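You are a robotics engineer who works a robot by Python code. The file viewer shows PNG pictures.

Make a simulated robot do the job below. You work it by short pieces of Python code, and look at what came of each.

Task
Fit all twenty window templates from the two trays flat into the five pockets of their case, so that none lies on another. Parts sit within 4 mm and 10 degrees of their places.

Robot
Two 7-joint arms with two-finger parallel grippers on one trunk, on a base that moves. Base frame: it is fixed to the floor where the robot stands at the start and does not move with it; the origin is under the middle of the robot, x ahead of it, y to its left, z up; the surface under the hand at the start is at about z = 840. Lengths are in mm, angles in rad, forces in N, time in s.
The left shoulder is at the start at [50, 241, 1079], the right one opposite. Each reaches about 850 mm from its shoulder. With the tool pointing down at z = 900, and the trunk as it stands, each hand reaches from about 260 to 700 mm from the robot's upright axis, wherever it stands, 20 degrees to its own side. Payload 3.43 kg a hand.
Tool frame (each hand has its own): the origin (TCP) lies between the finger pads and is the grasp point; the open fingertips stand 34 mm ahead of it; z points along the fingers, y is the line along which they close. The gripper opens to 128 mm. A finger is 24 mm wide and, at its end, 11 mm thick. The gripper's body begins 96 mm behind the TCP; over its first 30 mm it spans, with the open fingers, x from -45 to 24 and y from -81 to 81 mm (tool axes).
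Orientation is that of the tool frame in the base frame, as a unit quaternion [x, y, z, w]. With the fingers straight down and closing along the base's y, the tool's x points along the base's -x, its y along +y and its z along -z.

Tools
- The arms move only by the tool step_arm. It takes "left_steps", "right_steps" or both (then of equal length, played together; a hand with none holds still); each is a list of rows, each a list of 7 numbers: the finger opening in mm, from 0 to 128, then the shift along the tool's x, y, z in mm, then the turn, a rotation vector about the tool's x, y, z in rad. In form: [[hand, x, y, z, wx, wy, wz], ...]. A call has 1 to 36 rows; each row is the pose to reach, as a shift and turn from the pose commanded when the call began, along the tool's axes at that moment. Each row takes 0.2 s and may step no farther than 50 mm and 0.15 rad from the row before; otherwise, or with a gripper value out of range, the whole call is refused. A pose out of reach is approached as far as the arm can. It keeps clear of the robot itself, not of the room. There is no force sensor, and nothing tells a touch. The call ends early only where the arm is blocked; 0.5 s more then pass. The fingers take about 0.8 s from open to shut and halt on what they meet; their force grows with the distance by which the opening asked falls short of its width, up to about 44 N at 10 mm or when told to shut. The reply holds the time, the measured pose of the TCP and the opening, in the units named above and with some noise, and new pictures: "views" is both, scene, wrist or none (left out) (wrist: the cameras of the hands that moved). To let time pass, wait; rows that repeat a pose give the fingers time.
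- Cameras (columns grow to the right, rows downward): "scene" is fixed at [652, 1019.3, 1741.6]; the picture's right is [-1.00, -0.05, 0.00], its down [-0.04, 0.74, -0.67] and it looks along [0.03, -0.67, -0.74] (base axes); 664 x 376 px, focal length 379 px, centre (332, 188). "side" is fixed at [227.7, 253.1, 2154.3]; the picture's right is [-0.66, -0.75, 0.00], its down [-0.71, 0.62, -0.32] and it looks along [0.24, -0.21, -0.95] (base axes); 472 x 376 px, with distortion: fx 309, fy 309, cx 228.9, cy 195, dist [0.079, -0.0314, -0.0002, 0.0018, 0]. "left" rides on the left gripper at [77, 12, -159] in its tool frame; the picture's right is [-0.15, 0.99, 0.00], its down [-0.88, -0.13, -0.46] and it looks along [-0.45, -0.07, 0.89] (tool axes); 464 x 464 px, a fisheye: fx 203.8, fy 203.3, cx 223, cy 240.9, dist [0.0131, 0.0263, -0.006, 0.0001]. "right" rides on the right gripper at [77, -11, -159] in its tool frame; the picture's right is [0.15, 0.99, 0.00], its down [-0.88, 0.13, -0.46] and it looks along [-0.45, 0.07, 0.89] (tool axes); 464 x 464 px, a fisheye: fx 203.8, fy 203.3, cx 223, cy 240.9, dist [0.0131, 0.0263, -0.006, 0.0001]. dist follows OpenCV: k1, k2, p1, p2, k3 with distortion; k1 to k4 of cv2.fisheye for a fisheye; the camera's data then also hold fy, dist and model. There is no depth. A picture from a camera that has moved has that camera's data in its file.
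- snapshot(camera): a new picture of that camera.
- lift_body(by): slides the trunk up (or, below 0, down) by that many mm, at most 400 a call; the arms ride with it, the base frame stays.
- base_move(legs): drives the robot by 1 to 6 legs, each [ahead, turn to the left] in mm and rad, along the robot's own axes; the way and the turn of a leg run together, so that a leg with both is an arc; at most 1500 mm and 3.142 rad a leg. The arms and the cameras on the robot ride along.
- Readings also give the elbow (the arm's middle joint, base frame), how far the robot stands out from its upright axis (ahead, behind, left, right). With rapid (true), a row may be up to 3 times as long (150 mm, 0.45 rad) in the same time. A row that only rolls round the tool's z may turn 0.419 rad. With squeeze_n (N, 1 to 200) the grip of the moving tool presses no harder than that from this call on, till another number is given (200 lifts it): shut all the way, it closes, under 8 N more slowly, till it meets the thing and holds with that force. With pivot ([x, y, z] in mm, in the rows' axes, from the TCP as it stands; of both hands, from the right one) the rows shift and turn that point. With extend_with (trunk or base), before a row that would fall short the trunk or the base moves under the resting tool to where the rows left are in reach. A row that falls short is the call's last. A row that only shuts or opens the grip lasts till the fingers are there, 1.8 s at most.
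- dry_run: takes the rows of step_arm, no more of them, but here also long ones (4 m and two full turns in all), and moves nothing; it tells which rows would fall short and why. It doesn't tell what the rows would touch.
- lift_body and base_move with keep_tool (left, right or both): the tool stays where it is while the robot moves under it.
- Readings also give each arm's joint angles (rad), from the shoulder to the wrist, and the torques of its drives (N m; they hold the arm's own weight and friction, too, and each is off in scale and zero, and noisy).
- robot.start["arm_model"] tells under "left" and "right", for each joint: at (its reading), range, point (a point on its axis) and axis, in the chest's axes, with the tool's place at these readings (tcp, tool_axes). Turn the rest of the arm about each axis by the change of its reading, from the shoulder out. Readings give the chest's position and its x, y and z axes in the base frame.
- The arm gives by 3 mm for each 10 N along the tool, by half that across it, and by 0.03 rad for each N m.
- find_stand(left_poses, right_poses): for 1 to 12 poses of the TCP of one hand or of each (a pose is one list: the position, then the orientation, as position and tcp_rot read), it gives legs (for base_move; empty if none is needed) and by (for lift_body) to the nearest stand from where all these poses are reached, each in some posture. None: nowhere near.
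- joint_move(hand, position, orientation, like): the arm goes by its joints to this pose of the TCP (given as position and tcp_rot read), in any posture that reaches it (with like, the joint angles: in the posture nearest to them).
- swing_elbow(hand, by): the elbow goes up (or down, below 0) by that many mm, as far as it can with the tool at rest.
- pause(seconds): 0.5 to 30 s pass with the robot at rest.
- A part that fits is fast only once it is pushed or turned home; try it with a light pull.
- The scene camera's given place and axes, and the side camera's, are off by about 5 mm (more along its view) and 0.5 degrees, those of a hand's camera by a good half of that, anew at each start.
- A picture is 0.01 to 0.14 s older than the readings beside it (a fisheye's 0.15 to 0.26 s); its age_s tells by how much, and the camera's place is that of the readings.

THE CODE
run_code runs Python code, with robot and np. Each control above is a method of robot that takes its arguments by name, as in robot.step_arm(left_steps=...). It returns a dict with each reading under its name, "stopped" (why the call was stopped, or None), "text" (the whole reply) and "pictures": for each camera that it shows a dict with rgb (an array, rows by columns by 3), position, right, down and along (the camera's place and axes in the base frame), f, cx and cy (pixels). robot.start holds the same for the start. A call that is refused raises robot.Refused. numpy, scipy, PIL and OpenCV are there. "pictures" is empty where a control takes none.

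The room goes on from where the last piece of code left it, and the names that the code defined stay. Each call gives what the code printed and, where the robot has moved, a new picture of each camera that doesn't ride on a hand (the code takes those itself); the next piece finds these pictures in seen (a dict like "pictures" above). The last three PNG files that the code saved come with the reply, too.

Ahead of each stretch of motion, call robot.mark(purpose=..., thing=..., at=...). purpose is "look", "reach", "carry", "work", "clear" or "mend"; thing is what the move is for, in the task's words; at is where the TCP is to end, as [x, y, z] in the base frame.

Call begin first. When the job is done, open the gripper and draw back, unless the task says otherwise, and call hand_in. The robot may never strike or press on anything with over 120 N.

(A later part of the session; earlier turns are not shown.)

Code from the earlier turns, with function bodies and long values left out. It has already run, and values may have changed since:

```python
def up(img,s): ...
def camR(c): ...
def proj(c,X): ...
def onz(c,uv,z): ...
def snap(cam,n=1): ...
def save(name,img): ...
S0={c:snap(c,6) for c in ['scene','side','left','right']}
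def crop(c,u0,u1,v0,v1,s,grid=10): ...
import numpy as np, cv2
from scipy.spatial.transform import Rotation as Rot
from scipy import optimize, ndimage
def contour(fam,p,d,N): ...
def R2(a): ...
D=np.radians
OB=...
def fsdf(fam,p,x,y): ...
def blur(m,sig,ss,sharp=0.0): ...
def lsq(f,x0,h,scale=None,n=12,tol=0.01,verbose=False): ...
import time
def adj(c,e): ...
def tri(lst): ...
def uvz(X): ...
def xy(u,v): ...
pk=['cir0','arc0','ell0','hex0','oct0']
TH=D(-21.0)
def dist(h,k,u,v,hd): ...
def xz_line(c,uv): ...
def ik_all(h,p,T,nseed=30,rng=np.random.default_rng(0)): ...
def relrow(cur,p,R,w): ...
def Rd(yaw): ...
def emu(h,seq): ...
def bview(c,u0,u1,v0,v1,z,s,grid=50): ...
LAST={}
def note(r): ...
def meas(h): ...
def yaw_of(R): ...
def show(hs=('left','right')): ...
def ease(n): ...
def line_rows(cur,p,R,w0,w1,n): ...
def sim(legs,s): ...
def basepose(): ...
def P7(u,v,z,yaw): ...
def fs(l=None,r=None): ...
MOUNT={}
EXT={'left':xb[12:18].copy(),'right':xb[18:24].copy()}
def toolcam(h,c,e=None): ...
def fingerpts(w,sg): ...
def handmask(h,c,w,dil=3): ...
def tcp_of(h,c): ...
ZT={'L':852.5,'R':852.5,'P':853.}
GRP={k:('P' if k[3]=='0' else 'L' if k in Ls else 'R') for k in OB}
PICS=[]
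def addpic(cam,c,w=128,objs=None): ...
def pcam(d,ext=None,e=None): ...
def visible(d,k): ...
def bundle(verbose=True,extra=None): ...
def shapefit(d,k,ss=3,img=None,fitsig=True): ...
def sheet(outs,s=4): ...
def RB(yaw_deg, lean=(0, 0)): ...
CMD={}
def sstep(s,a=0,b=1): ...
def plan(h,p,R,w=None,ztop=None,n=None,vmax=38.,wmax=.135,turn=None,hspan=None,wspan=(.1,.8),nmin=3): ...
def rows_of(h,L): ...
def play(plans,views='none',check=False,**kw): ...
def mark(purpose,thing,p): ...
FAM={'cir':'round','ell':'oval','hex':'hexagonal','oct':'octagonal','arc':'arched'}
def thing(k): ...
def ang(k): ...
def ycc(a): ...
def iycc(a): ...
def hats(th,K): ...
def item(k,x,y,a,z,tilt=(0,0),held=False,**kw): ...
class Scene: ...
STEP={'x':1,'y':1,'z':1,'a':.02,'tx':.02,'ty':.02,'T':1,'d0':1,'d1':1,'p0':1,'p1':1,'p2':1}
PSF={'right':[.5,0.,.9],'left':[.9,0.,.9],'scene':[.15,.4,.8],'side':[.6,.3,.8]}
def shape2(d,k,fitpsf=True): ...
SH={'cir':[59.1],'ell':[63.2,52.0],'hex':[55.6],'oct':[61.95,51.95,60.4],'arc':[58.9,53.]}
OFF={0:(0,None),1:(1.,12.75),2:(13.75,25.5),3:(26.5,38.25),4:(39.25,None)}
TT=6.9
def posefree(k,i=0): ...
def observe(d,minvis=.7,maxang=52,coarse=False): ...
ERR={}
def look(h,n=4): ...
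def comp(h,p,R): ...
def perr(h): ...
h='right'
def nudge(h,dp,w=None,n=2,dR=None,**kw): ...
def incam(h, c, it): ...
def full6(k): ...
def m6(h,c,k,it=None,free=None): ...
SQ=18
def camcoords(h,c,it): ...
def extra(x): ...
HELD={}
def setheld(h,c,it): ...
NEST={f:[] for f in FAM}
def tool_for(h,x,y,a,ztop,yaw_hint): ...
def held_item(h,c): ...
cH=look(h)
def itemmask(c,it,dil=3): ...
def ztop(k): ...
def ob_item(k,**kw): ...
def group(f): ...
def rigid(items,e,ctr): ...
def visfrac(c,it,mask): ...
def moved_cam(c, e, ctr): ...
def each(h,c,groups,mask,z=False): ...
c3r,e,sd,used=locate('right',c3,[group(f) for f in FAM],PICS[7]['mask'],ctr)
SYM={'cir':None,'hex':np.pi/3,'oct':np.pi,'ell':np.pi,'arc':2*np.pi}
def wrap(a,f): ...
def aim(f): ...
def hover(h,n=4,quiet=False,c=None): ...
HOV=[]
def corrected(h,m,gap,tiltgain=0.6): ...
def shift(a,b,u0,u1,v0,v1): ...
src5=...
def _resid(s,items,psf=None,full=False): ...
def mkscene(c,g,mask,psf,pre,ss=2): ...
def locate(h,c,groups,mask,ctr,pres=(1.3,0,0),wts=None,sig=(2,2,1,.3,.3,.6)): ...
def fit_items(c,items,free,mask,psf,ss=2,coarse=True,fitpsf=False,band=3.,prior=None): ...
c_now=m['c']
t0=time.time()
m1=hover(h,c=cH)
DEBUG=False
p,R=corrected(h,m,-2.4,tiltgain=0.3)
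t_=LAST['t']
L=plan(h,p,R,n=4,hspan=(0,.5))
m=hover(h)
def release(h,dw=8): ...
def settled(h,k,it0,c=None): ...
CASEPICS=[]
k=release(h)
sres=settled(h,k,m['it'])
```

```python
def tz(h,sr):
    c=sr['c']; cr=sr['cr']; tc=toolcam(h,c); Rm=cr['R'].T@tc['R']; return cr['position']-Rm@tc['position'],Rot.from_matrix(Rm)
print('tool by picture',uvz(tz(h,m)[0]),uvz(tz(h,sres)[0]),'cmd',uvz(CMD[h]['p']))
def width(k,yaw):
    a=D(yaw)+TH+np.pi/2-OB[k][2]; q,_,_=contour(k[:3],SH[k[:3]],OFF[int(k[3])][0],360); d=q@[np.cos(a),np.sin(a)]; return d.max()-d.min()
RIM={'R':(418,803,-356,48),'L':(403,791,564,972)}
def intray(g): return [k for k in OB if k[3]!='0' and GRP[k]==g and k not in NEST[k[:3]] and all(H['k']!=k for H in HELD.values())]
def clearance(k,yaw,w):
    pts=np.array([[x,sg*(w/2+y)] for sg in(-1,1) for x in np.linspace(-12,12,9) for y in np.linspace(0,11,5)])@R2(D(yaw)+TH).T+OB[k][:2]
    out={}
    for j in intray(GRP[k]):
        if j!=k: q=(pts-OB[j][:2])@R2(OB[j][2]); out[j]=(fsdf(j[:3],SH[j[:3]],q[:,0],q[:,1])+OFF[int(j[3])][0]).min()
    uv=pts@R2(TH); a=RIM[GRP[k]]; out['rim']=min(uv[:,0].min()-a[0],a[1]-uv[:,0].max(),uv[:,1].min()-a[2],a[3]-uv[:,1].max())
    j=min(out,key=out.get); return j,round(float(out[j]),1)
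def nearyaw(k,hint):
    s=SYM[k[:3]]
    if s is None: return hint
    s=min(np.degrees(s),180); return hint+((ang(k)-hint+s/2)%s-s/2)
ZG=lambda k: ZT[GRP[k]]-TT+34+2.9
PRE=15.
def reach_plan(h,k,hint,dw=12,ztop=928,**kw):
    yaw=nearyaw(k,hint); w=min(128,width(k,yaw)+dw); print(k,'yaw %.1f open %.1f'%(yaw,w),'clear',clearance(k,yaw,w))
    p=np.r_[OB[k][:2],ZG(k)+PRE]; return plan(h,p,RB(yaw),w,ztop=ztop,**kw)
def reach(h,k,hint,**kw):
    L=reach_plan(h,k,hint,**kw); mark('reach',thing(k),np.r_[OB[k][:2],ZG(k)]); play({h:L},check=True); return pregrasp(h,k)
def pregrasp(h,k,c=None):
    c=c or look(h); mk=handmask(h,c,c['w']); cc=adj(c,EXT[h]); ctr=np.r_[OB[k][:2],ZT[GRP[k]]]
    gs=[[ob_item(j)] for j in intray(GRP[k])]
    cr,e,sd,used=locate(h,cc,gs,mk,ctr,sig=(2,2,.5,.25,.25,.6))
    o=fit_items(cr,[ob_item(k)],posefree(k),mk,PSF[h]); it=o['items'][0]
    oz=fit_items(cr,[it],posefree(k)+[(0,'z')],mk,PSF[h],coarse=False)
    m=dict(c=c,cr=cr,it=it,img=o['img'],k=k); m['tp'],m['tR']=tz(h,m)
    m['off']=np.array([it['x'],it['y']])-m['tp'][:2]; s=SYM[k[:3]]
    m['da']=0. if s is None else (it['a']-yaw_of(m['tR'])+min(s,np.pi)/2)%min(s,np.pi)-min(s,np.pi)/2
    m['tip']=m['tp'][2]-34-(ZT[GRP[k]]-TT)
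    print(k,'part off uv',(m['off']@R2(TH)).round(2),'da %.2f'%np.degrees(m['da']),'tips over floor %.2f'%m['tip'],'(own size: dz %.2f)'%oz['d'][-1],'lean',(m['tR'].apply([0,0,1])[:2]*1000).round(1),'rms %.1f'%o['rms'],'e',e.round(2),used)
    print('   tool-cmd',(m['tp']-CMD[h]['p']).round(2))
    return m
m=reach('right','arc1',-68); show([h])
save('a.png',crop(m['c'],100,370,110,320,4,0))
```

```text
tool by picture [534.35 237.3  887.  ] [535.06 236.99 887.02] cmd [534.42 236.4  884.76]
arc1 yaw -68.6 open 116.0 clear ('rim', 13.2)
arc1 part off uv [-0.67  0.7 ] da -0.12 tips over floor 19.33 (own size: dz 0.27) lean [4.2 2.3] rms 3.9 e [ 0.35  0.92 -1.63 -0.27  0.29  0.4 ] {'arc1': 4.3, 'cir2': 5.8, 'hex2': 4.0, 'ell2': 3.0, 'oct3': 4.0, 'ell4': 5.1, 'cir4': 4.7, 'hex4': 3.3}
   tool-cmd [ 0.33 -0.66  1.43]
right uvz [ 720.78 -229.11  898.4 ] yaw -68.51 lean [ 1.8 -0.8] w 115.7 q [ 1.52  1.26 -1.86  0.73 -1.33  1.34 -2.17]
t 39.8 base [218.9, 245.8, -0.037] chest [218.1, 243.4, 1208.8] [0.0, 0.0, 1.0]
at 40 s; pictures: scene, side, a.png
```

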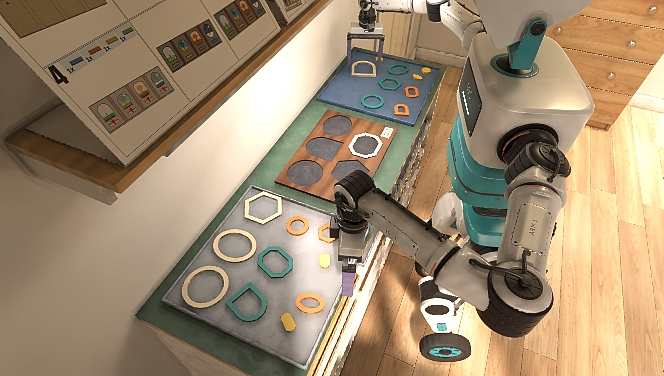

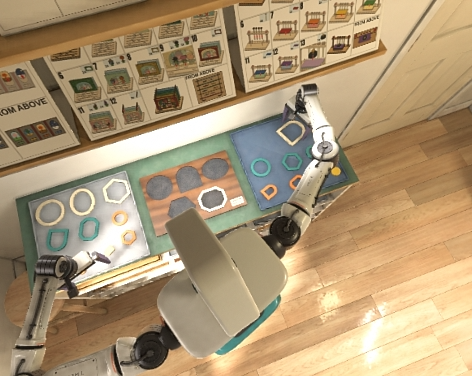

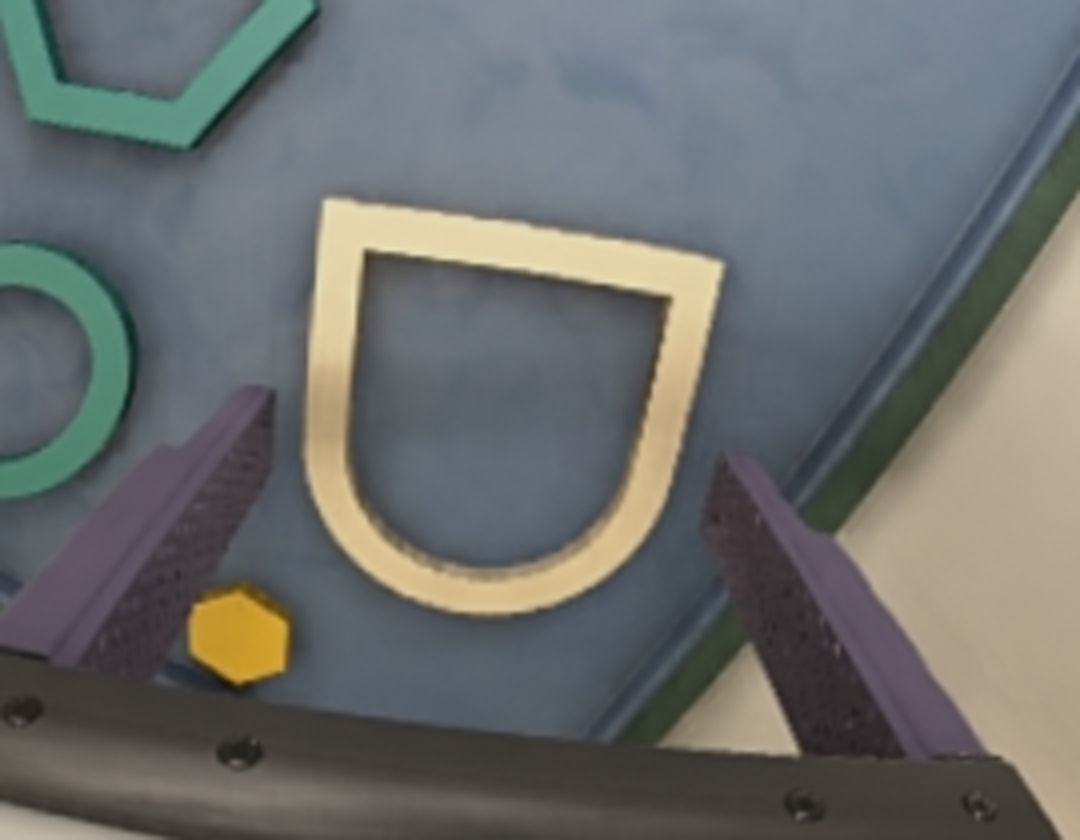

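```python
def sstep(s,a=0,b=1,r=.36):
    t=float(np.clip((s-a)/(b-a),0,1))
    def half(t): return (t/2-r/(2*np.pi)*np.sin(np.pi*t/r) if t<r else t-r/2)/(1-r)
    return half(t) if t<=.5 else 1-half(1-t)
plan.__defaults__=(None,None,None,47.,.145,None,None,(.1,.8),3)
def grasp(h,m,along=0.,tip=2.9,extra=0.):
    k=m['k']; c=CMD[h]; it=m['it']
    off=m['off']+along*np.array([np.cos(it['a']),np.sin(it['a'])])
    p=c['p']+np.r_[off,tip-m['tip']-extra]; R=Rot.from_rotvec([0,0,m['da']])*c['R']
    L=plan(h,p,R,n=4,hspan=(0,.6))+[(p,R,0.)]
    play({h:L},squeeze_n=SQ); return gripped(h,m)
def gripped(h,m):
    k=m['k']; c=look(h); cc=adj(c,EXT[h]); mk=handmask(h,c,c['w']); it=dict(m['it'],held=True)
    X=c['tR'].inv().apply(np.array([it['x'],it['y'],it['z']])-m['tp']); X[1]=0; X[2]=30.; X=c['tp']+c['tR'].apply(X); it.update(x=X[0],y=X[1],z=X[2])
    fr=posefree(k)+[(0,'z')]; o=fit_items(cc,[it],fr,mk,PSF[h]); setheld(h,c,o['items'][0])
    gs=[[ob_item(j)] for j in intray(GRP[k])]; tips=np.nan
    try:
        cr,e,sd,used=locate(h,cc,gs,mk&itemmask(cc,o['items'][0]),np.r_[OB[k][:2],ZT[GRP[k]]],sig=(2,2,.5,.25,.25,.6)); tips=tz(h,dict(c=c,cr=cr))[0][2]-34-ZT[GRP[k]]+TT
    except Exception as ex: pass
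    print(k,'held: opening',c['w'],'expected %.1f'%width(k,np.degrees(yaw_of(c['tR'])-TH)),'in tool',HELD[h]['p'].round(2),'stands out %.2f'%(HELD[h]['p'][2]+TT-34),'by tray %.2f'%tips,'by reading %.2f'%(c['tp'][2]-34-ZT[GRP[k]]+TT),'rms %.1f'%o['rms'])
    return dict(c=c,img=o['img'])
g=grasp(h,m,along=-4); show([h]); save('a.png',crop(g['c'],130,340,130,310,5,0))
```

```text
arc1 held: opening 103.4 expected 104.0 in tool [-3.41  0.19 27.97] stands out 0.87 by tray 0.42 by reading 1.67 rms 4.0
right uvz [ 719.55 -226.48  881.4 ] yaw -68.51 lean [0. 0.] w 103.4 q [ 1.48  1.26 -1.86  0.75 -1.31  1.3  -2.16]
t 41.8 base [218.9, 245.8, -0.037] chest [218.1, 243.4, 1208.8] [0.0, 0.0, 1.0]
at 42 s; pictures: scene, side, a.png
```

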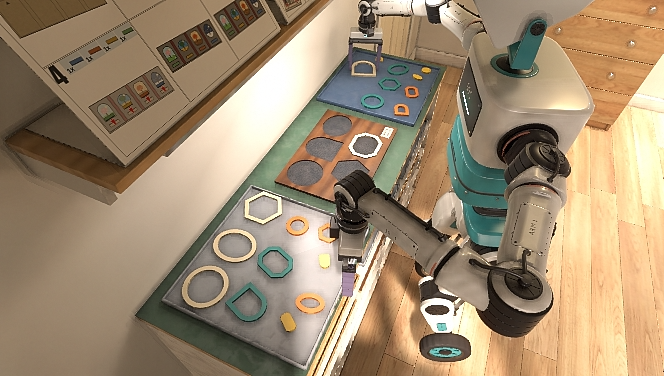

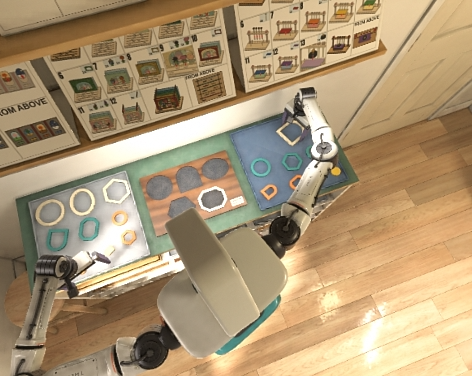

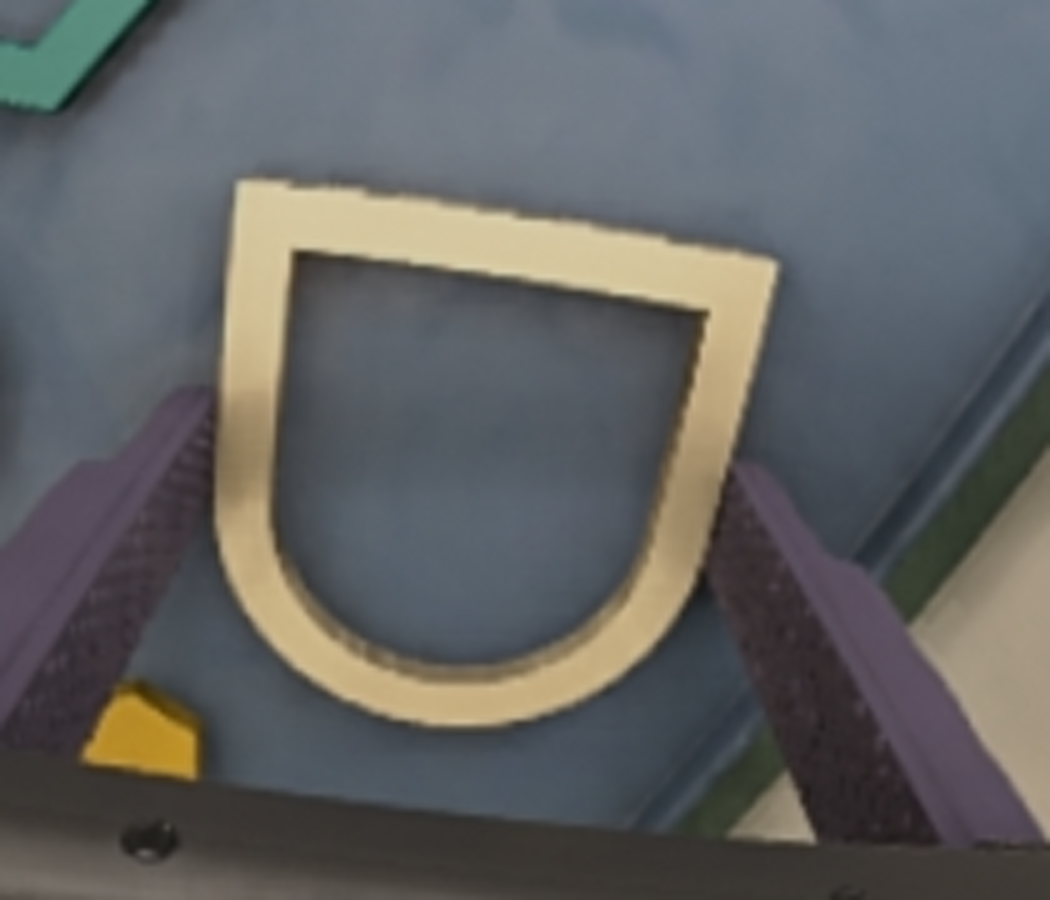

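```python
def hold(L,n=2): return L+[L[-1]]*n
HOVER=4.
def carry(h,hint,ztop=922,extra=None,**kw):
    k=HELD[h]['k']; tg,zr=aim(k[:3]); p,R=tool_for(h,*tg,zr+TT+HOVER,hint)
    L=hold(plan(h,p,R,ztop=ztop,**kw),1); print('yaw %.1f rows %d'%(np.degrees(yaw_of(R)-TH),len(L)))
    mark('carry',thing(k),p-[0,0,HOVER+2]); t_=LAST['t']; play({h:L},check=True); print('took %.1f'%(LAST['t']-t_))
    m=hover(h); print('   tool-cmd',((m['tp']-CMD[h]['p'])).round(2),((m['tR']*CMD[h]['R'].inv()).as_rotvec()*1000).round(1)); return m
m=carry(h,0); show([h]); save('a.png',crop(m['c'],40,440,20,320,3,0))
```

```text
yaw 0.1 rows 24
took 4.9
arc1 off uv [-0.38 -0.39] da -0.30 gap 3.54 tilt [-8.9  0.7] | in tool [-3.49  0.39 28.05] rms 5.7 | cam e [ 1.83 -0.1  -1.23 -0.02  0.35  0.22] {'cir0': 2.2, 'ell0': 1.9, 'hex0': 2.3, 'oct0': 5.3}
   tool-cmd [-0.69 -0.33 -0.39] [-1.1 -2.  -5.8]
right uvz [664.89 306.86 891.  ] yaw -0.09 lean [0. 0.] w 103.5 q [ 1.62  0.55 -1.9   1.46 -1.49  1.28 -1.92]
t 46.7 base [218.9, 245.8, -0.037] chest [217.1, 243.9, 1201.6] [0.0, 0.0, 1.0]
at 47 s; pictures: scene, side, a.png
```

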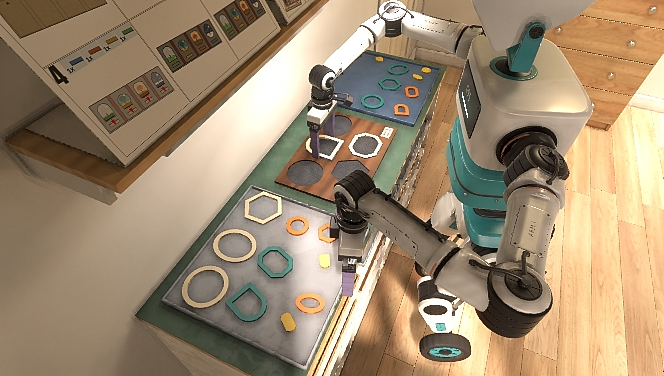

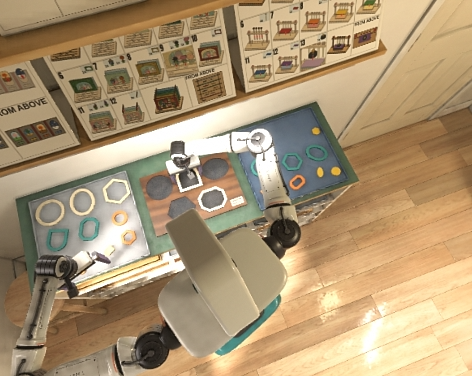

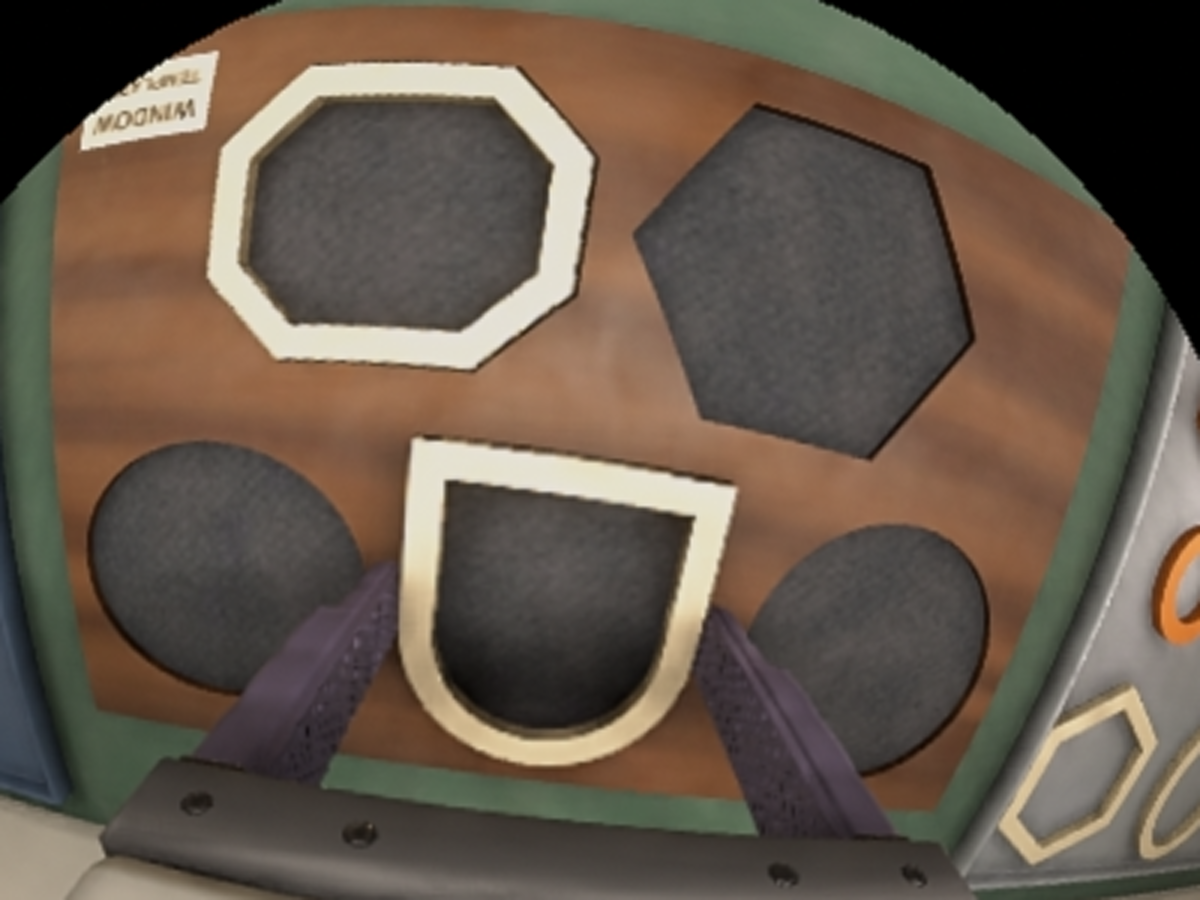

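```python
def insert(h,m,margin=0.3):
    out=HELD[h]['p'][2]+TT-34; p,R=corrected(h,m,-(out-margin),tiltgain=0.)
    play({h:hold(plan(h,p,R,n=4,hspan=(0,.5)),1)}); z0=HELD[h]['p'].copy(); m2=hover(h)
    print('   slip in hand',(HELD[h]['p']-z0).round(2),'tips over rim %.2f'%(m2['gap']+HELD[h]['p'][2]+TT-34)); return m2
m=insert(h,m,0.1); save('a.png',crop(m['c'],130,340,130,310,5,0))
```

```text
arc1 off uv [-0.23 -0.79] da 0.19 gap -0.23 tilt [-9.7  0. ] | in tool [-3.5   0.39 28.09] rms 5.3 | cam e [1.58 0.26 0.89 0.12 0.2  0.31] {'cir0': 2.2, 'ell0': 2.0, 'hex0': 2.3, 'oct0': 5.4}
   slip in hand [-0.   -0.    0.04] tips over rim 0.77
at 48 s; pictures: scene, side, a.png
```

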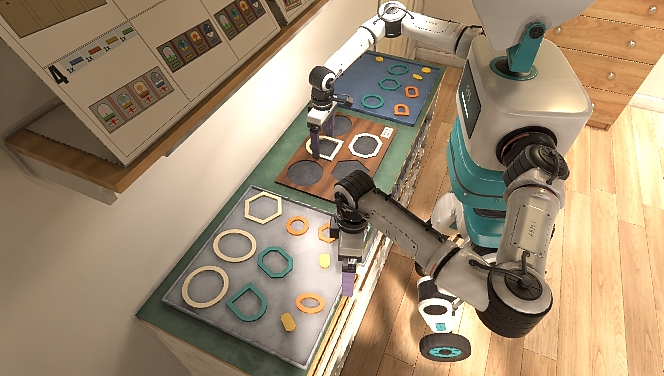

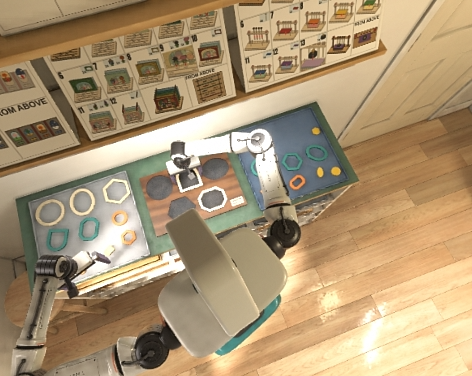

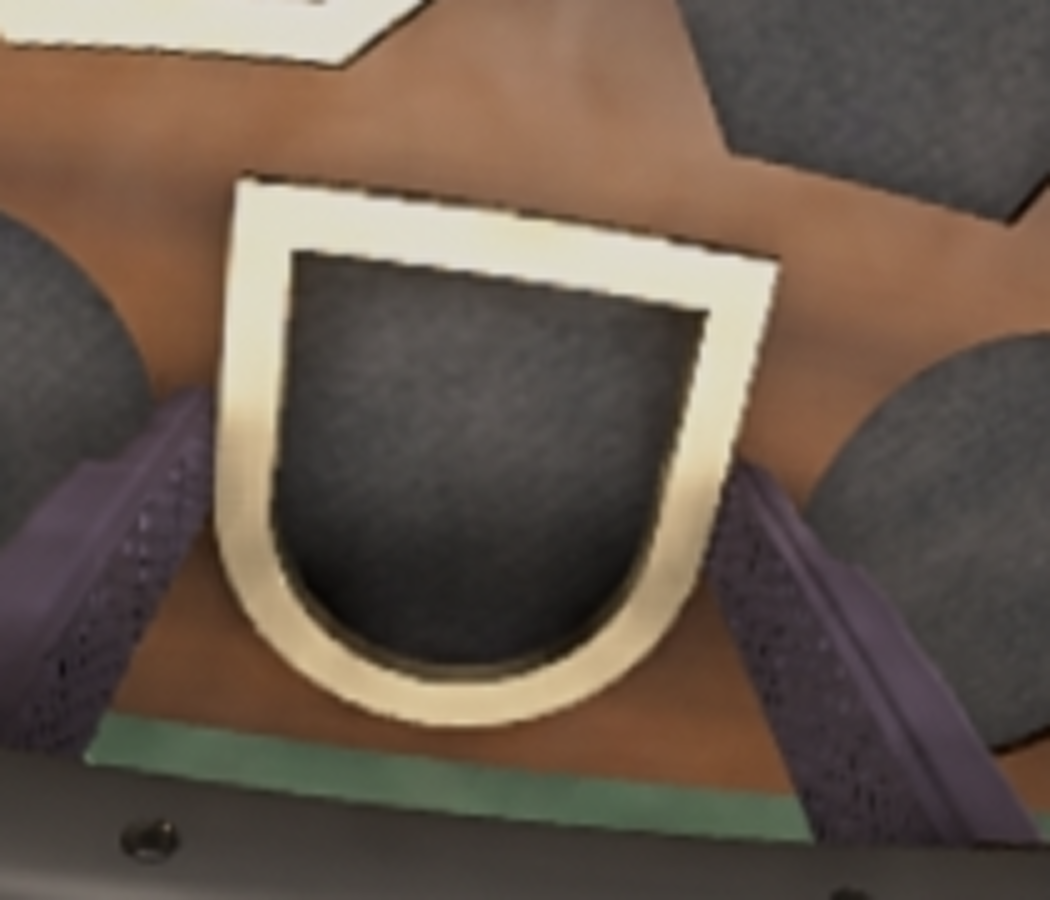

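```python
p,R=corrected(h,m,-0.8,tiltgain=0.)
play({h:hold(plan(h,p,R,n=2),1)}); m=hover(h); print('   tool-cmd',((m['tp']-CMD[h]['p'])).round(2))
```

```text
arc1 off uv [ 0.47 -0.68] da 0.22 gap -0.26 tilt [-7.4 -0.3] | in tool [-3.49  0.39 28.07] rms 6.0 | cam e [ 0.27  0.59 -0.02  0.1   0.25  0.18] {'cir0': 2.3, 'ell0': 2.1, 'hex0': 2.4, 'oct0': 5.5}
   tool-cmd [-1.   -1.82  0.8 ]
at 49 s; pictures: scene, side
```

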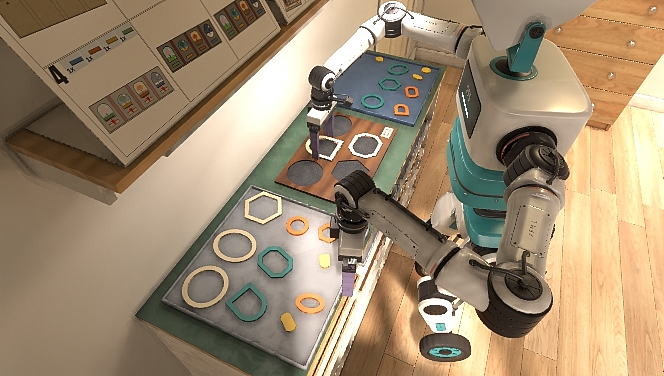

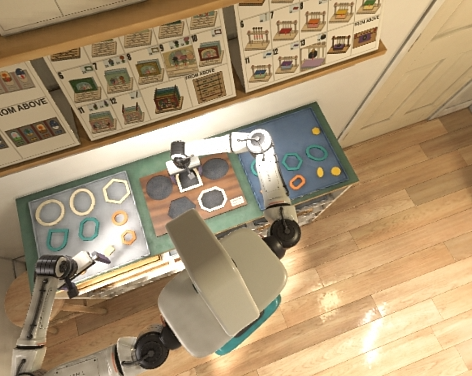

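```python
k=release(h); show([h]); sres=settled(h,k,m['it']); HELD.pop(h)
print('tool by picture',uvz(tz(h,m)[0]),uvz(tz(h,sres)[0]),'cmd',uvz(CMD[h]['p']))
save('a.png',crop(sres['c'],130,340,130,310,5,0))
```

```text
right uvz [664.71 309.57 887.4 ] yaw 0.49 lean [0. 0.] w 111.4 q [ 1.62  0.54 -1.9   1.45 -1.49  1.28 -1.93]
t 49.5 base [218.9, 245.8, -0.037] chest [216.9, 244.0, 1201.6] [-0.0002, 0.0001, 1.0]
arc1 lies: off pocket uv [ 0.73 -1.03] da 0.03 dz 0.59 tilt [-7.4  2.7] rms 5.7 {'cir0': 2.3, 'ell0': 1.9, 'hex0': 2.5, 'oct0': 5.6}
tool by picture [664.32 306.45 886.75] [664.68 306.48 886.75] cmd [664.61 308.51 885.95]
at 49 s; pictures: scene, side, a.png
```

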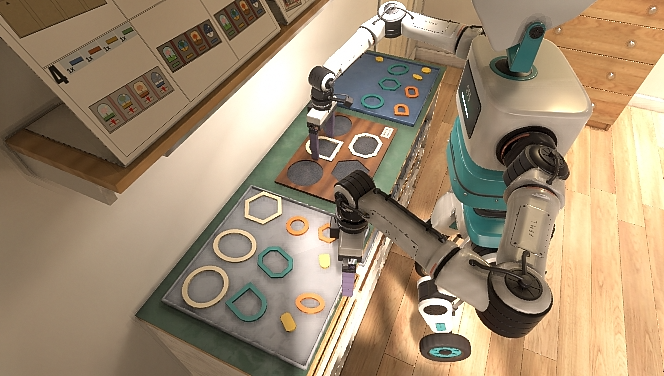

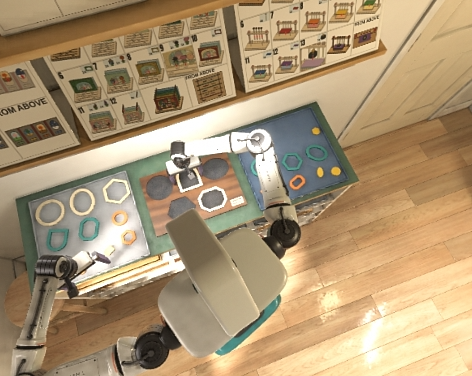

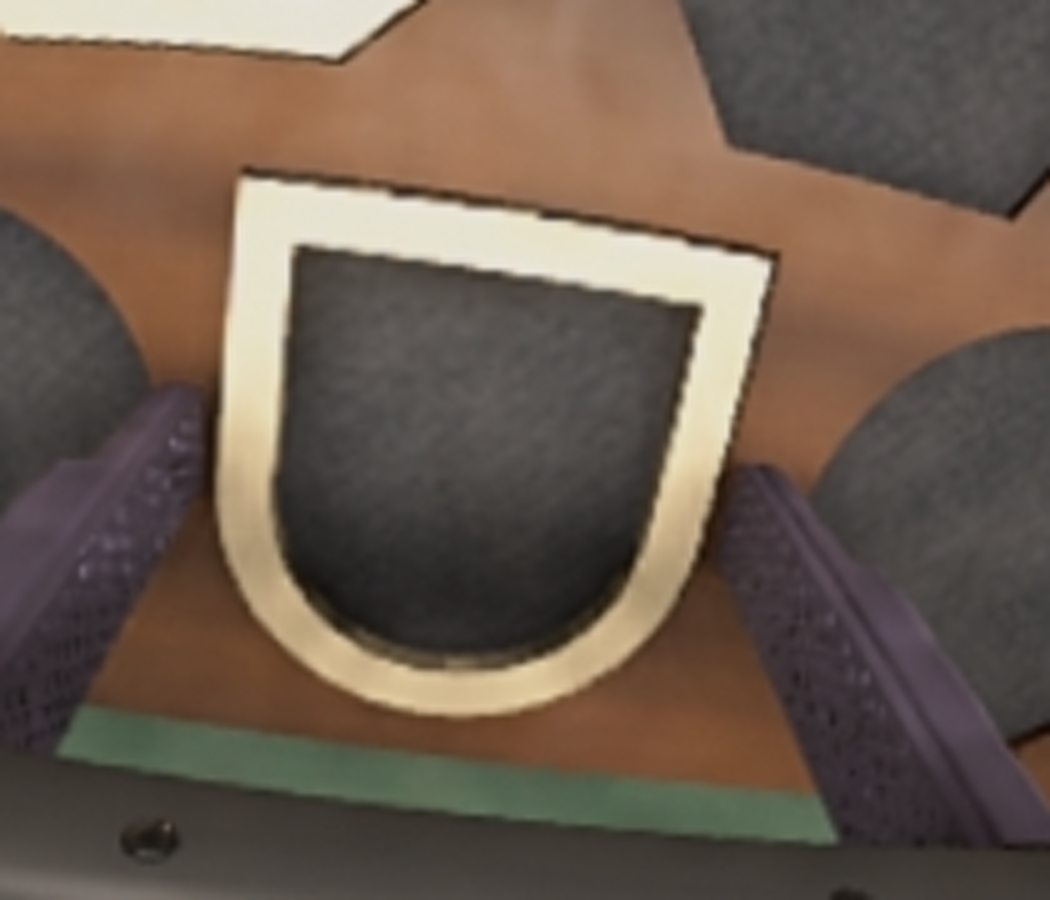

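```python
src6='''
CHW=[1.,1.]
_old=_resid
def _resid2(s,items,psf=None,full=False):
    r=_old(s,items,psf,full)
    if full or CHW==[1.,1.]: return r
    n=int(s.w.sum())*3; a=r[:n].reshape(-1,3)*[CHW[0],CHW[1],CHW[1]]; m=(len(r)-n)//3
    return np.r_[a.ravel(),r[n:n+m]*CHW[0],r[n+m:]*CHW[1]]
Scene.resid=_resid2
'''
exec(src6)
def chromatest(c,mask,h,ks):
    global CHW
    for k in ks:
        g=[item(k,*OB0[k],ZT[GRP[k]])]
        if visfrac(c,g[0],mask)[0]<.7: continue
        uv=[]
        for w in([1.,0.],[0.,1.]):
            CHW=w; it=fit_items(c,g,posefree(k),mask,PSF[h],coarse=False)['items'][0]; uv.append(proj(c,[it['x'],it['y'],it['z']]))
        print(k,uv[0].round(0),'chroma-luma px',(uv[1]-uv[0]).round(2))
    CHW=[1.,1.]
OB0={k:v.copy() for k,v in OB.items()}
chromatest(pcam(PICS[5]),PICS[5]['mask'],'right',['hex2','oct3','arc3','cir4','cir2','oct0'])
chromatest(pcam(PICS[7]),PICS[7]['mask'],'right',pk+['arc3','oct3','hex2'])
chromatest(m['cr'],m['mask'],'right',['cir0','ell0','hex0'])
chromatest(pcam(PICS[6]),PICS[6]['mask'],'left',['ell3','oct4','hex0'])
```

```text
hex2 [231. 238.] chroma-luma px [-0.19 -0.23]
oct3 [227. 176.] chroma-luma px [-0.11  0.07]
arc3 [311. 159.] chroma-luma px [0.16 0.02]
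cir4 [118. 203.] chroma-luma px [ 0.06 -0.01]
oct0 [420. 171.] chroma-luma px [0.29 0.1 ]
cir0 [392. 181.] chroma-luma px [0.2  0.04]
arc0 [335. 196.] chroma-luma px [0.02 0.09]
ell0 [262. 217.] chroma-luma px [0.1  0.04]
hex0 [358. 110.] chroma-luma px [ 0.04 -0.02]
oct0 [278. 123.] chroma-luma px [-0.02 -0.  ]
arc3 [108. 148.] chroma-luma px [-0.17  0.03]
oct3 [ 56. 180.] chroma-luma px [-0.04  0.03]
hex2 [ 73. 231.] chroma-luma px [0.07 0.02]
hex0 [317. 113.] chroma-luma px [-0.01 -0.  ]
ell3 [260. 245.] chroma-luma px [0.18 0.3 ]
oct4 [290. 264.] chroma-luma px [-0.09  0.33]
hex0 [ 39. 242.] chroma-luma px [-0.21 -0.02]
at 49 s; pictures: none, as the robot has not moved
```

```python
for hh,kk,cm,mm in HOV:
    if 'tp' in mm: print(kk,'cmd',uvz(cm['p']),'tool-cmd',uvz(mm['tp']-cm['p']).round(2),((mm['tR']*cm['R'].inv()).as_rotvec()*1000).round(1),'reported-cmd',uvz(mm['c']['tp']-cm['p']).round(2))
src7='''
class GP:
    """global photometric fit; params by name"""
    def __init__(s): s.val={}; s.step={}; s.sig={}; s.v0={}; s.terms=[]
    def par(s,n,v,step,sig):
        if n not in s.val: s.val[n]=float(v); s.v0[n]=float(v); s.step[n]=step; s.sig[n]=sig
        return n
    def build(s,t,val):
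        P=t['pic']; h=P['h']; c=dict(P['cr']); pid=P['id']
        c['f']=P['cr']['f']*(1+val[h+'.f']); c['fy']=P['cr']['fy']*(1+val[h+'.f']+val[h+'.asp']); c['cx']=P['cr']['cx']+val[h+'.cx']; c['cy']=P['cr']['cy']+val[h+'.cy']
        c['dist']=P['cr']['dist']+np.array([val[h+'.k1'],0,0,0])
        c=moved_cam(c,np.array([val[pid+'.%d'%i] for i in range(6)]),P['ctr']); its=[]
        for k in t['ks']:
            f=k[:3]; j=int(k[3]); on=t['on']; key=k if on=='P' else k+'t'
            z=ZT['P'] if j==0 else (ZT['P']+val['proud'] if on=='P' else ZT[on])
            d0=val['d.pocket'] if j==0 else val['gap']+(j-1)*val['pitch']; d1=None if j in(0,4) else d0+val['wall']
            its.append(item(k,val[key+'.x'],val[key+'.y'],val.get(key+'.a',0.),z,T=val['DP'] if j==0 else val['TT'],d0=d0,d1=d1,p=[val[f+'.p%d'%i] for i in range(len(SH[f]))]))
        return c,its,[val[h+'.psf%d'%i] for i in range(3)]
    def add(s,P,ks,on,mask,poses):
        h=P['h']; names=[s.par(h+'.f',0,3e-4,3e-3),s.par(h+'.asp',0,3e-4,2e-3),s.par(h+'.cx',0,.1,1.),s.par(h+'.cy',0,.1,1.),s.par(h+'.k1',0,1e-3,3e-3)]
        names+=[s.par(h+'.psf%d'%i,PSF[h][i],.02,.2) for i in range(3)]
        names+=[s.par(P['id']+'.%d'%i,0,.05,P.get('sig',(1,1,.7,.4,.4,.5))[i]) for i in range(6)]
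        for n,v,st,sg in[('d.pocket',0,.05,1e-3),('DP',DP,.1,1),('TT',TT,.1,1),('proud',TT-DP,.1,1),('gap',OFF[1][0],.05,1),('pitch',OFF[2][0]-OFF[1][0],.03,1),('wall',OFF[1][1]-OFF[1][0],.05,1)]: s.par(n,v,st,sg)
        if any(k[3]=='0' for k in ks): names+=['DP']
        if any(k[3]!='0' for k in ks): names+=['TT','gap','pitch','wall']+(['proud'] if on=='P' else [])
        f=ks[0][:3]; names+=[s.par(f+'.p%d'%i,SH[f][i],.05,1) for i in range(len(SH[f]))]
        for k in ks:
            key=k if on=='P' else k+'t'; q=poses[k]
            names+=[s.par(key+'.x',q[0],.05,1.),s.par(key+'.y',q[1],.05,1.)]+([s.par(key+'.a',q[2],.001,.02)] if f!='cir' else [])
        s.terms.append(dict(pic=P,ks=ks,on=on,mask=mask,names=names))
    def res(s,t,val,S):
        c,its,psf=s.build(t,val); key=(tuple(c['position']),c['R'].tobytes(),c['f'],c['fy'],c['cx'],c['cy'],c['dist'][0])
        if getattr(S,'key',None)!=key:
            ik=key[2:]
            if getattr(S,'ik',None)!=ik:
                us=S.u0+(np.arange((S.u1-S.u0)*S.ss)+.5)/S.ss-.5; vs=S.v0+(np.arange((S.v1-S.v0)*S.ss)+.5)/S.ss-.5
                U,V=np.meshgrid(us,vs); S.dc=(ray(c,np.stack([U,V],-1))@c['R'].T).reshape(U.shape+(3,)); S.ik=ik
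            S.d=(S.dc@c['R']).astype(np.float32); S.c=c; S.cache={}; S.key=key
        return S.resid(its,psf)
    def iterate(s,fixed=()):
        N=list(s.val); ix={n:i for i,n in enumerate(N)}; A=np.zeros((len(N),len(N))); g=np.zeros(len(N)); tot=[]
        for t in s.terms:
            c,its,psf=s.build(t,s.val); S=mkscene(c,its,t['mask'],psf,0)
            if S.w.sum()<60: continue
            r=s.res(t,s.val,S); sc=max(np.sqrt(np.mean(r**2)),2.5); w=1/np.sqrt(1+(r/8)**2)/(4*sc)**2; tot.append(np.sqrt(np.mean(r**2)))
            nm=[n for n in t['names'] if not any(n.endswith(a) for a in fixed)]
            J=np.stack([s.res(t,dict(s.val,**{n:s.val[n]+s.step[n]}),S)-r for n in nm],1); ii=[ix[n] for n in nm]
            A[np.ix_(ii,ii)]+=J.T@(J*w[:,None]); g[ii]+=J.T@(w*r)
        for n,i in ix.items(): k=s.step[n]/s.sig[n]; A[i,i]+=k*k; g[i]+=k*(s.val[n]-s.v0[n])/s.sig[n]
        dx=-np.linalg.solve(A,g); C=np.linalg.inv(A); s.sd={n:np.sqrt(C[i,i])*s.step[n] for n,i in ix.items()}
        for n,i in ix.items(): s.val[n]+=dx[i]*s.step[n]
        return np.mean(tot),np.abs(dx).max()
    def report(s,flt):
        print('; '.join('%s %.4g (%+.3g ±%.2g)'%(n,s.val[n],s.val[n]-s.v0[n],s.sd[n]) for n in s.val if flt(n)))
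'''
exec(src7)
def addcasepic(G,P,nest,mask,skip=()):
    for f in FAM:
        ks=[f+'0']+nest[f]; fr,a=visfrac(P['cr'],ob_item(f+'0'),mask)
        if f not in skip and fr>.4 and a<56: G.add(P,ks,'P',mask,OB)
G=GP(); ctrP=np.r_[xy(610,300),ZT['P']]; empty={f:[] for f in FAM}
addcasepic(G,dict(h='right',cr=c3r,id='S3',ctr=ctrP),empty,PICS[7]['mask'])
addcasepic(G,dict(h='right',cr=m1['cr'],id='H1',ctr=ctrP),empty,m1['mask'],['oct'])
for i,P in enumerate(CASEPICS): addcasepic(G,dict(h='right',cr=P['cr'],id='C%d'%i,ctr=ctrP),P['nest'],P['mask'])
mm=HOV[-3][3]; addcasepic(G,dict(h='right',cr=mm['cr'],id='H2',ctr=ctrP),CASEPICS[0]['nest'],mm['mask'],['arc'])
print(len(G.terms)); t0=time.time()
for it in range(3): print(G.iterate(),time.time()-t0)
G.report(lambda n:not n.split('.')[-1].isdigit())
```

```text
oct1 cmd [534.35 237.95 894.86] tool-cmd [ 0.08  0.86 -0.1 ] [ 1.4  1.5 -7.6] reported-cmd [ 0.87  0.86 -0.72]
oct1 cmd [534.42 236.69 890.58] tool-cmd [ 0.32  1.02 -0.82] [-6.2 -5.6 -3.1] reported-cmd [1.42 0.39 0.82]
oct1 cmd [534.42 236.69 890.58] tool-cmd [ 0.32  1.03 -0.83] [-6.2 -5.6 -3.1] reported-cmd [1.42 0.39 0.82]
oct1 cmd [534.42 236.69 890.58] tool-cmd [0.06 2.04 4.16] [  5.    5.6 -13.8] reported-cmd [0.81 2.12 3.55]
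oct1 cmd [534.42 236.69 890.58] tool-cmd [0.08 1.26 1.88] [-1.4  5.5 -4.1] reported-cmd [1.42 0.39 0.82]
oct1 cmd [534.42 236.4  884.76] tool-cmd [-0.07  0.9   2.24] [-0.7 10.1  0.7] reported-cmd [-0.58 -0.1   2.13]
arc1 cmd [664.   307.34 890.91] tool-cmd [-0.53 -0.55 -0.39] [-1.1 -2.  -5.8] reported-cmd [ 1.35  0.05 -1.6 ]
arc1 cmd [664.38 307.71 886.52] tool-cmd [-0.76 -1.34  0.28] [-1.6 -1.8 -2.3] reported-cmd [ 0.7  -0.55  1.17]
arc1 cmd [664.61 308.51 885.95] tool-cmd [-0.28 -2.06  0.8 ] [-0.5 -1.8  1.1] reported-cmd [-0.15 -1.42  0.79]
21
(np.float64(2.9928047710376675), np.float64(10.262714866655735)) 26.30673599243164
(np.float64(2.7569380825726397), np.float64(6.619518037543416)) 54.712440490722656
(np.float64(2.7322797725452097), np.float64(3.786135741872582)) 83.57599139213562
right.f 0.0007836 (+0.000784 ±0.00031); right.asp -0.0008614 (-0.000861 ±0.00016); right.cx 0.1089 (+0.109 ±0.039); right.cy 0.0192 (+0.0192 ±0.028); right.k1 -0.001184 (-0.00118 ±0.00016); right.psf0 0.465 (-0.115 ±0.01); right.psf1 0.1895 (-0.141 ±0.024); right.psf2 1.157 (+0.0366 ±0.035); d.pocket 0 (+0 ±0.001); DP 4.253 (-0.447 ±0.054); TT 6.391 (-0.509 ±0.11); proud 2.701 (+0.501 ±0.085); gap 1.291 (+0.291 ±0.025); pitch 12.75 (+0 ±1); wall 11.5 (-0.25 ±0.013); cir.p0 58.97 (-0.131 ±0.042); cir0.x 781 (+0.482 ±0.17); cir0.y 171 (+0.143 ±0.27); ell.p0 63.32 (+0.122 ±0.076); ell.p1 52.16 (+0.164 ±0.064); ell0.x 687.1 (-0.0142 ±0.17); ell0.y -74.2 (-0.452 ±0.27); ell0.a 1.201 (-0.00287 ±0.0036); hex.p0 55.66 (+0.0635 ±0.033); hex0.x 634.5 (+0.0336 ±0.16); hex0.y 160.9 (+0.15 ±0.26); hex0.a 0.1564 (-0.00276 ±0.00049); oct.p0 62.24 (+0.291 ±0.04); oct.p1 52.17 (+0.22 ±0.035); oct.p2 60.62 (+0.216 ±0.038); oct0.x 584.2 (-0.356 ±0.16); oct0.y 30.15 (+0.231 ±0.27); oct0.a 1.203 (-0.00118 ±0.00094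); arc.p0 59.19 (+0.289 ±0.043); arc.p1 53.21 (+0.212 ±0.035); arc0.x 733.6 (+0.348 ±0.17); arc0.y 47.77 (-0.17 ±0.26); arc0.a -0.3671 (-0.00131 ±0.00076); oct1.x 584.5 (-0.0413 ±0.15); oct1.y 29.48 (+0.0364 ±0.26); oct1.a 1.209 (+0.000341 ±0.00049); arc1.x 733.9 (+0.136 ±0.17); arc1.y 46.46 (-0.148 ±0.26); arc1.a -0.3658 (-0.000896 ±0.00075)
at 49 s; pictures: none, as the robot has not moved
```

```python
def adopt(G):
    global OFF
    v=G.val
    for f in FAM:
        if f+'.p0' in v: SH[f]=[v[f+'.p%d'%i] for i in range(len(SH[f]))]
    OFF={0:(0,None)}
    for j in(1,2,3,4): d0=v['gap']+(j-1)*v['pitch']; OFF[j]=(d0,d0+v['wall'] if j<4 else None)
    for k in OB:
        key=k if (k[3]=='0' or k in NEST[k[:3]]) else k+'t'
        if key+'.x' in v: OB[k]=np.array([v[key+'.x'],v[key+'.y'],v.get(key+'.a',OB[k][2])])
G.val['pitch']=12.7; adopt(G); PSF['right']=[.47,.19,1.15]
INTR={'left':dict(f=0,asp=0,cx=0,cy=0,k1=0),'right':{n:G.val['right.'+n] for n in('f','asp','cx','cy','k1')}}
def intr(h,c):
    I=INTR[h]; c['f']=203.8*(1+I['f']); c['fy']=203.3*(1+I['f']+I['asp']); c['cx']=223.+I['cx']; c['cy']=240.9+I['cy']; c['dist']=np.array([0.0131+I['k1'],0.0263,-0.006,0.0001]); return c
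def look(h,n=4):
    c=intr(h,snap(h,n)); p,R=tcp_of(h,c); ERR[h]=(p-CMD[h]['p'],R*CMD[h]['R'].inv()); c['tp'],c['tR']=p,R; c['w']=LAST[h+'_width']; return c
TT=7.8; PROUD=2.72; DP=TT-PROUD; TV=6.6; DV=4.35
def item(k,x,y,a,z,tilt=(0,0),held=False,**kw):
    d=dict(k=k,x=x,y=y,a=a,z=z,tx=tilt[0],ty=tilt[1],held=held,T=(DV if k[3]=='0' else TV),d0=OFF[int(k[3])][0],d1=OFF[int(k[3])][1],p=list(SH[k[:3]])); d.update(kw); return d
for g_ in ZT: ZT[g_]=float(ZT[g_])+.9
for hh in('left','right'): EXT[hh][:3]+=MOUNT[hh][1]@np.array([0,0,-.9])
for P in CASEPICS: P['cr']['position']=P['cr']['position']+[0,0,.9]
for cm_ in('scene','side'): EXT[cm_][:3]+=camR(S0[cm_])@np.array([0,0,.9])
for f in FAM: print(f,SH[f],OB[f+'0'][:2]@R2(TH),ang(f+'0'),[(OB[k][:2]-OB[f+'0'][:2])@R2(TH) for k in NEST[f]])
ZG=lambda k: ZT[GRP[k]]-TT+34+3.3
def robotframe(u,v,yaw,heading):
    """pose now that becomes (u,v,yaw) once the base has turned to the heading"""
    b=basepose(); dh=b[2]-D(heading); q=R2(dh)@(np.array([u,v])-b[:2])+b[:2]; return xy(*q),yaw+np.degrees(dh)
HL=-33.7; HR=27.
pl,yl=robotframe(700,620,nearyaw('hex1',-120),HL); pr,yr=robotframe(600,-10,-40,HR)
print(pl@R2(TH),yl,pr@R2(TH),yr)
Ll=plan('left',np.r_[pl,990.],RB(yl),122); 
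Lr=plan('right',np.r_[pr,1010.],RB(yr),104,hspan=(.15,1),n=len(Ll)); print(len(Ll))
print(robot.dry_run(left_steps=rows_of('left',Ll),right_steps=rows_of('right',Lr))['text'])
print([uvz(a[0]).round() for a in Lr[:6]])
```

```text
cir [np.float64(58.968540726930556)] [667.83 439.55] 20.999997435524264 []
ell [np.float64(63.32190954526896), np.float64(52.16433545744605)] [668.07 176.96] 89.80425125641817 []
hex [np.float64(55.66351904403407)] [534.69 377.58] 29.963261811445392 []
oct [np.float64(62.240636133540484), np.float64(52.17033368454688), np.float64(60.61628833175735)] [534.57 237.5 ] 89.91341676049005 [array([ 0.51, -0.52])]
arc [np.float64(59.188569646471876), np.float64(53.21249450884772)] [667.79 307.51] -0.033153566971390304 [array([ 0.69, -1.13])]
[223.12 961.15] -66.90542279549058 [550.25 -75.14] -48.119943841984046
17
every row is in reach
[array([665., 309., 886.]), array([665., 309., 888.]), array([665., 308., 892.]), array([664., 305., 899.]), array([660., 292., 908.]), array([652., 267., 919.])]
at 49 s; pictures: scene, side
```

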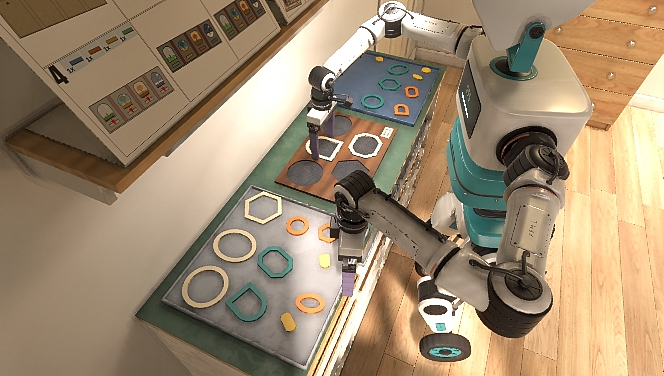

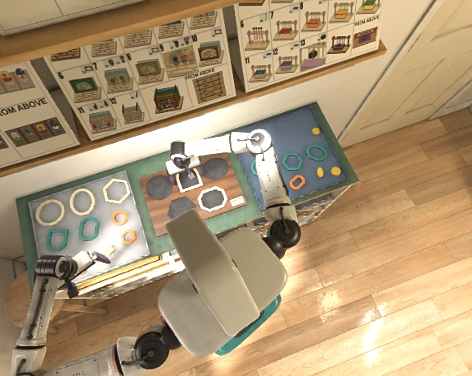

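```python
def turn_to(heading,legs=None):
    b0=np.array(LAST['robot x, y, heading']); b=basepose()
    r=note(robot.base_move(legs=legs or [[0.,float(D(heading)-b[2])]])); b1=np.array(LAST['robot x, y, heading'])
    Rz=Rot.from_rotvec([0,0,b1[2]-b0[2]])
    for h in CMD:
        c=CMD[h]; c['p']=Rz.apply(c['p']-[b0[0],b0[1],0])+[b1[0],b1[1],0]; c['R']=Rz*c['R']
        p,R=meas(h); print(h,'reading-cmd',(p-c['p']).round(1),((R*c['R'].inv()).as_rotvec()*1000).round(1))
    b=basepose(); print('base',b[:2],np.degrees(b[2])); return r
Lr=plan('right',np.r_[pr,1010.],RB(yr),104,hspan=(.15,1),n=len(Ll),wspan=(.3,.9))
mark('reach',thing('hex1'),np.r_[OB['hex1'][:2],ZG('hex1')])
play({'left':Ll,'right':Lr})
turn_to(HL); show()
h='left'; c=look(h); save('a.png',up(c['rgb'],2))
```

```text
left reading-cmd [0.4 8.1 0.8] [ 2.6 -1.2 -2.6]
right reading-cmd [ 3.   3.4 -0.4] [ 1.9 -3.5 -3.4]
base [119.23 301.34] -34.06124411207211
left uvz [702.39 617.42 990.8 ] yaw -119.99 lean [0.2 2.8] w 122.0 q [ 1.79  1.75 -1.67  1.69  1.54 -1.69 -1.56]
right uvz [  76.62 -271.58 1009.6 ] yaw -101.26 lean [2.6 3.1] w 104.5 q [ 2.    1.81 -1.76  2.03 -1.56  1.81 -1.74]
t 56.5 base [219.3, 238.6, -0.961] chest [218.6, 244.0, 1200.0] [-0.0001, 0.0, 1.0]
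at 56 s; pictures: scene, side, a.png
```

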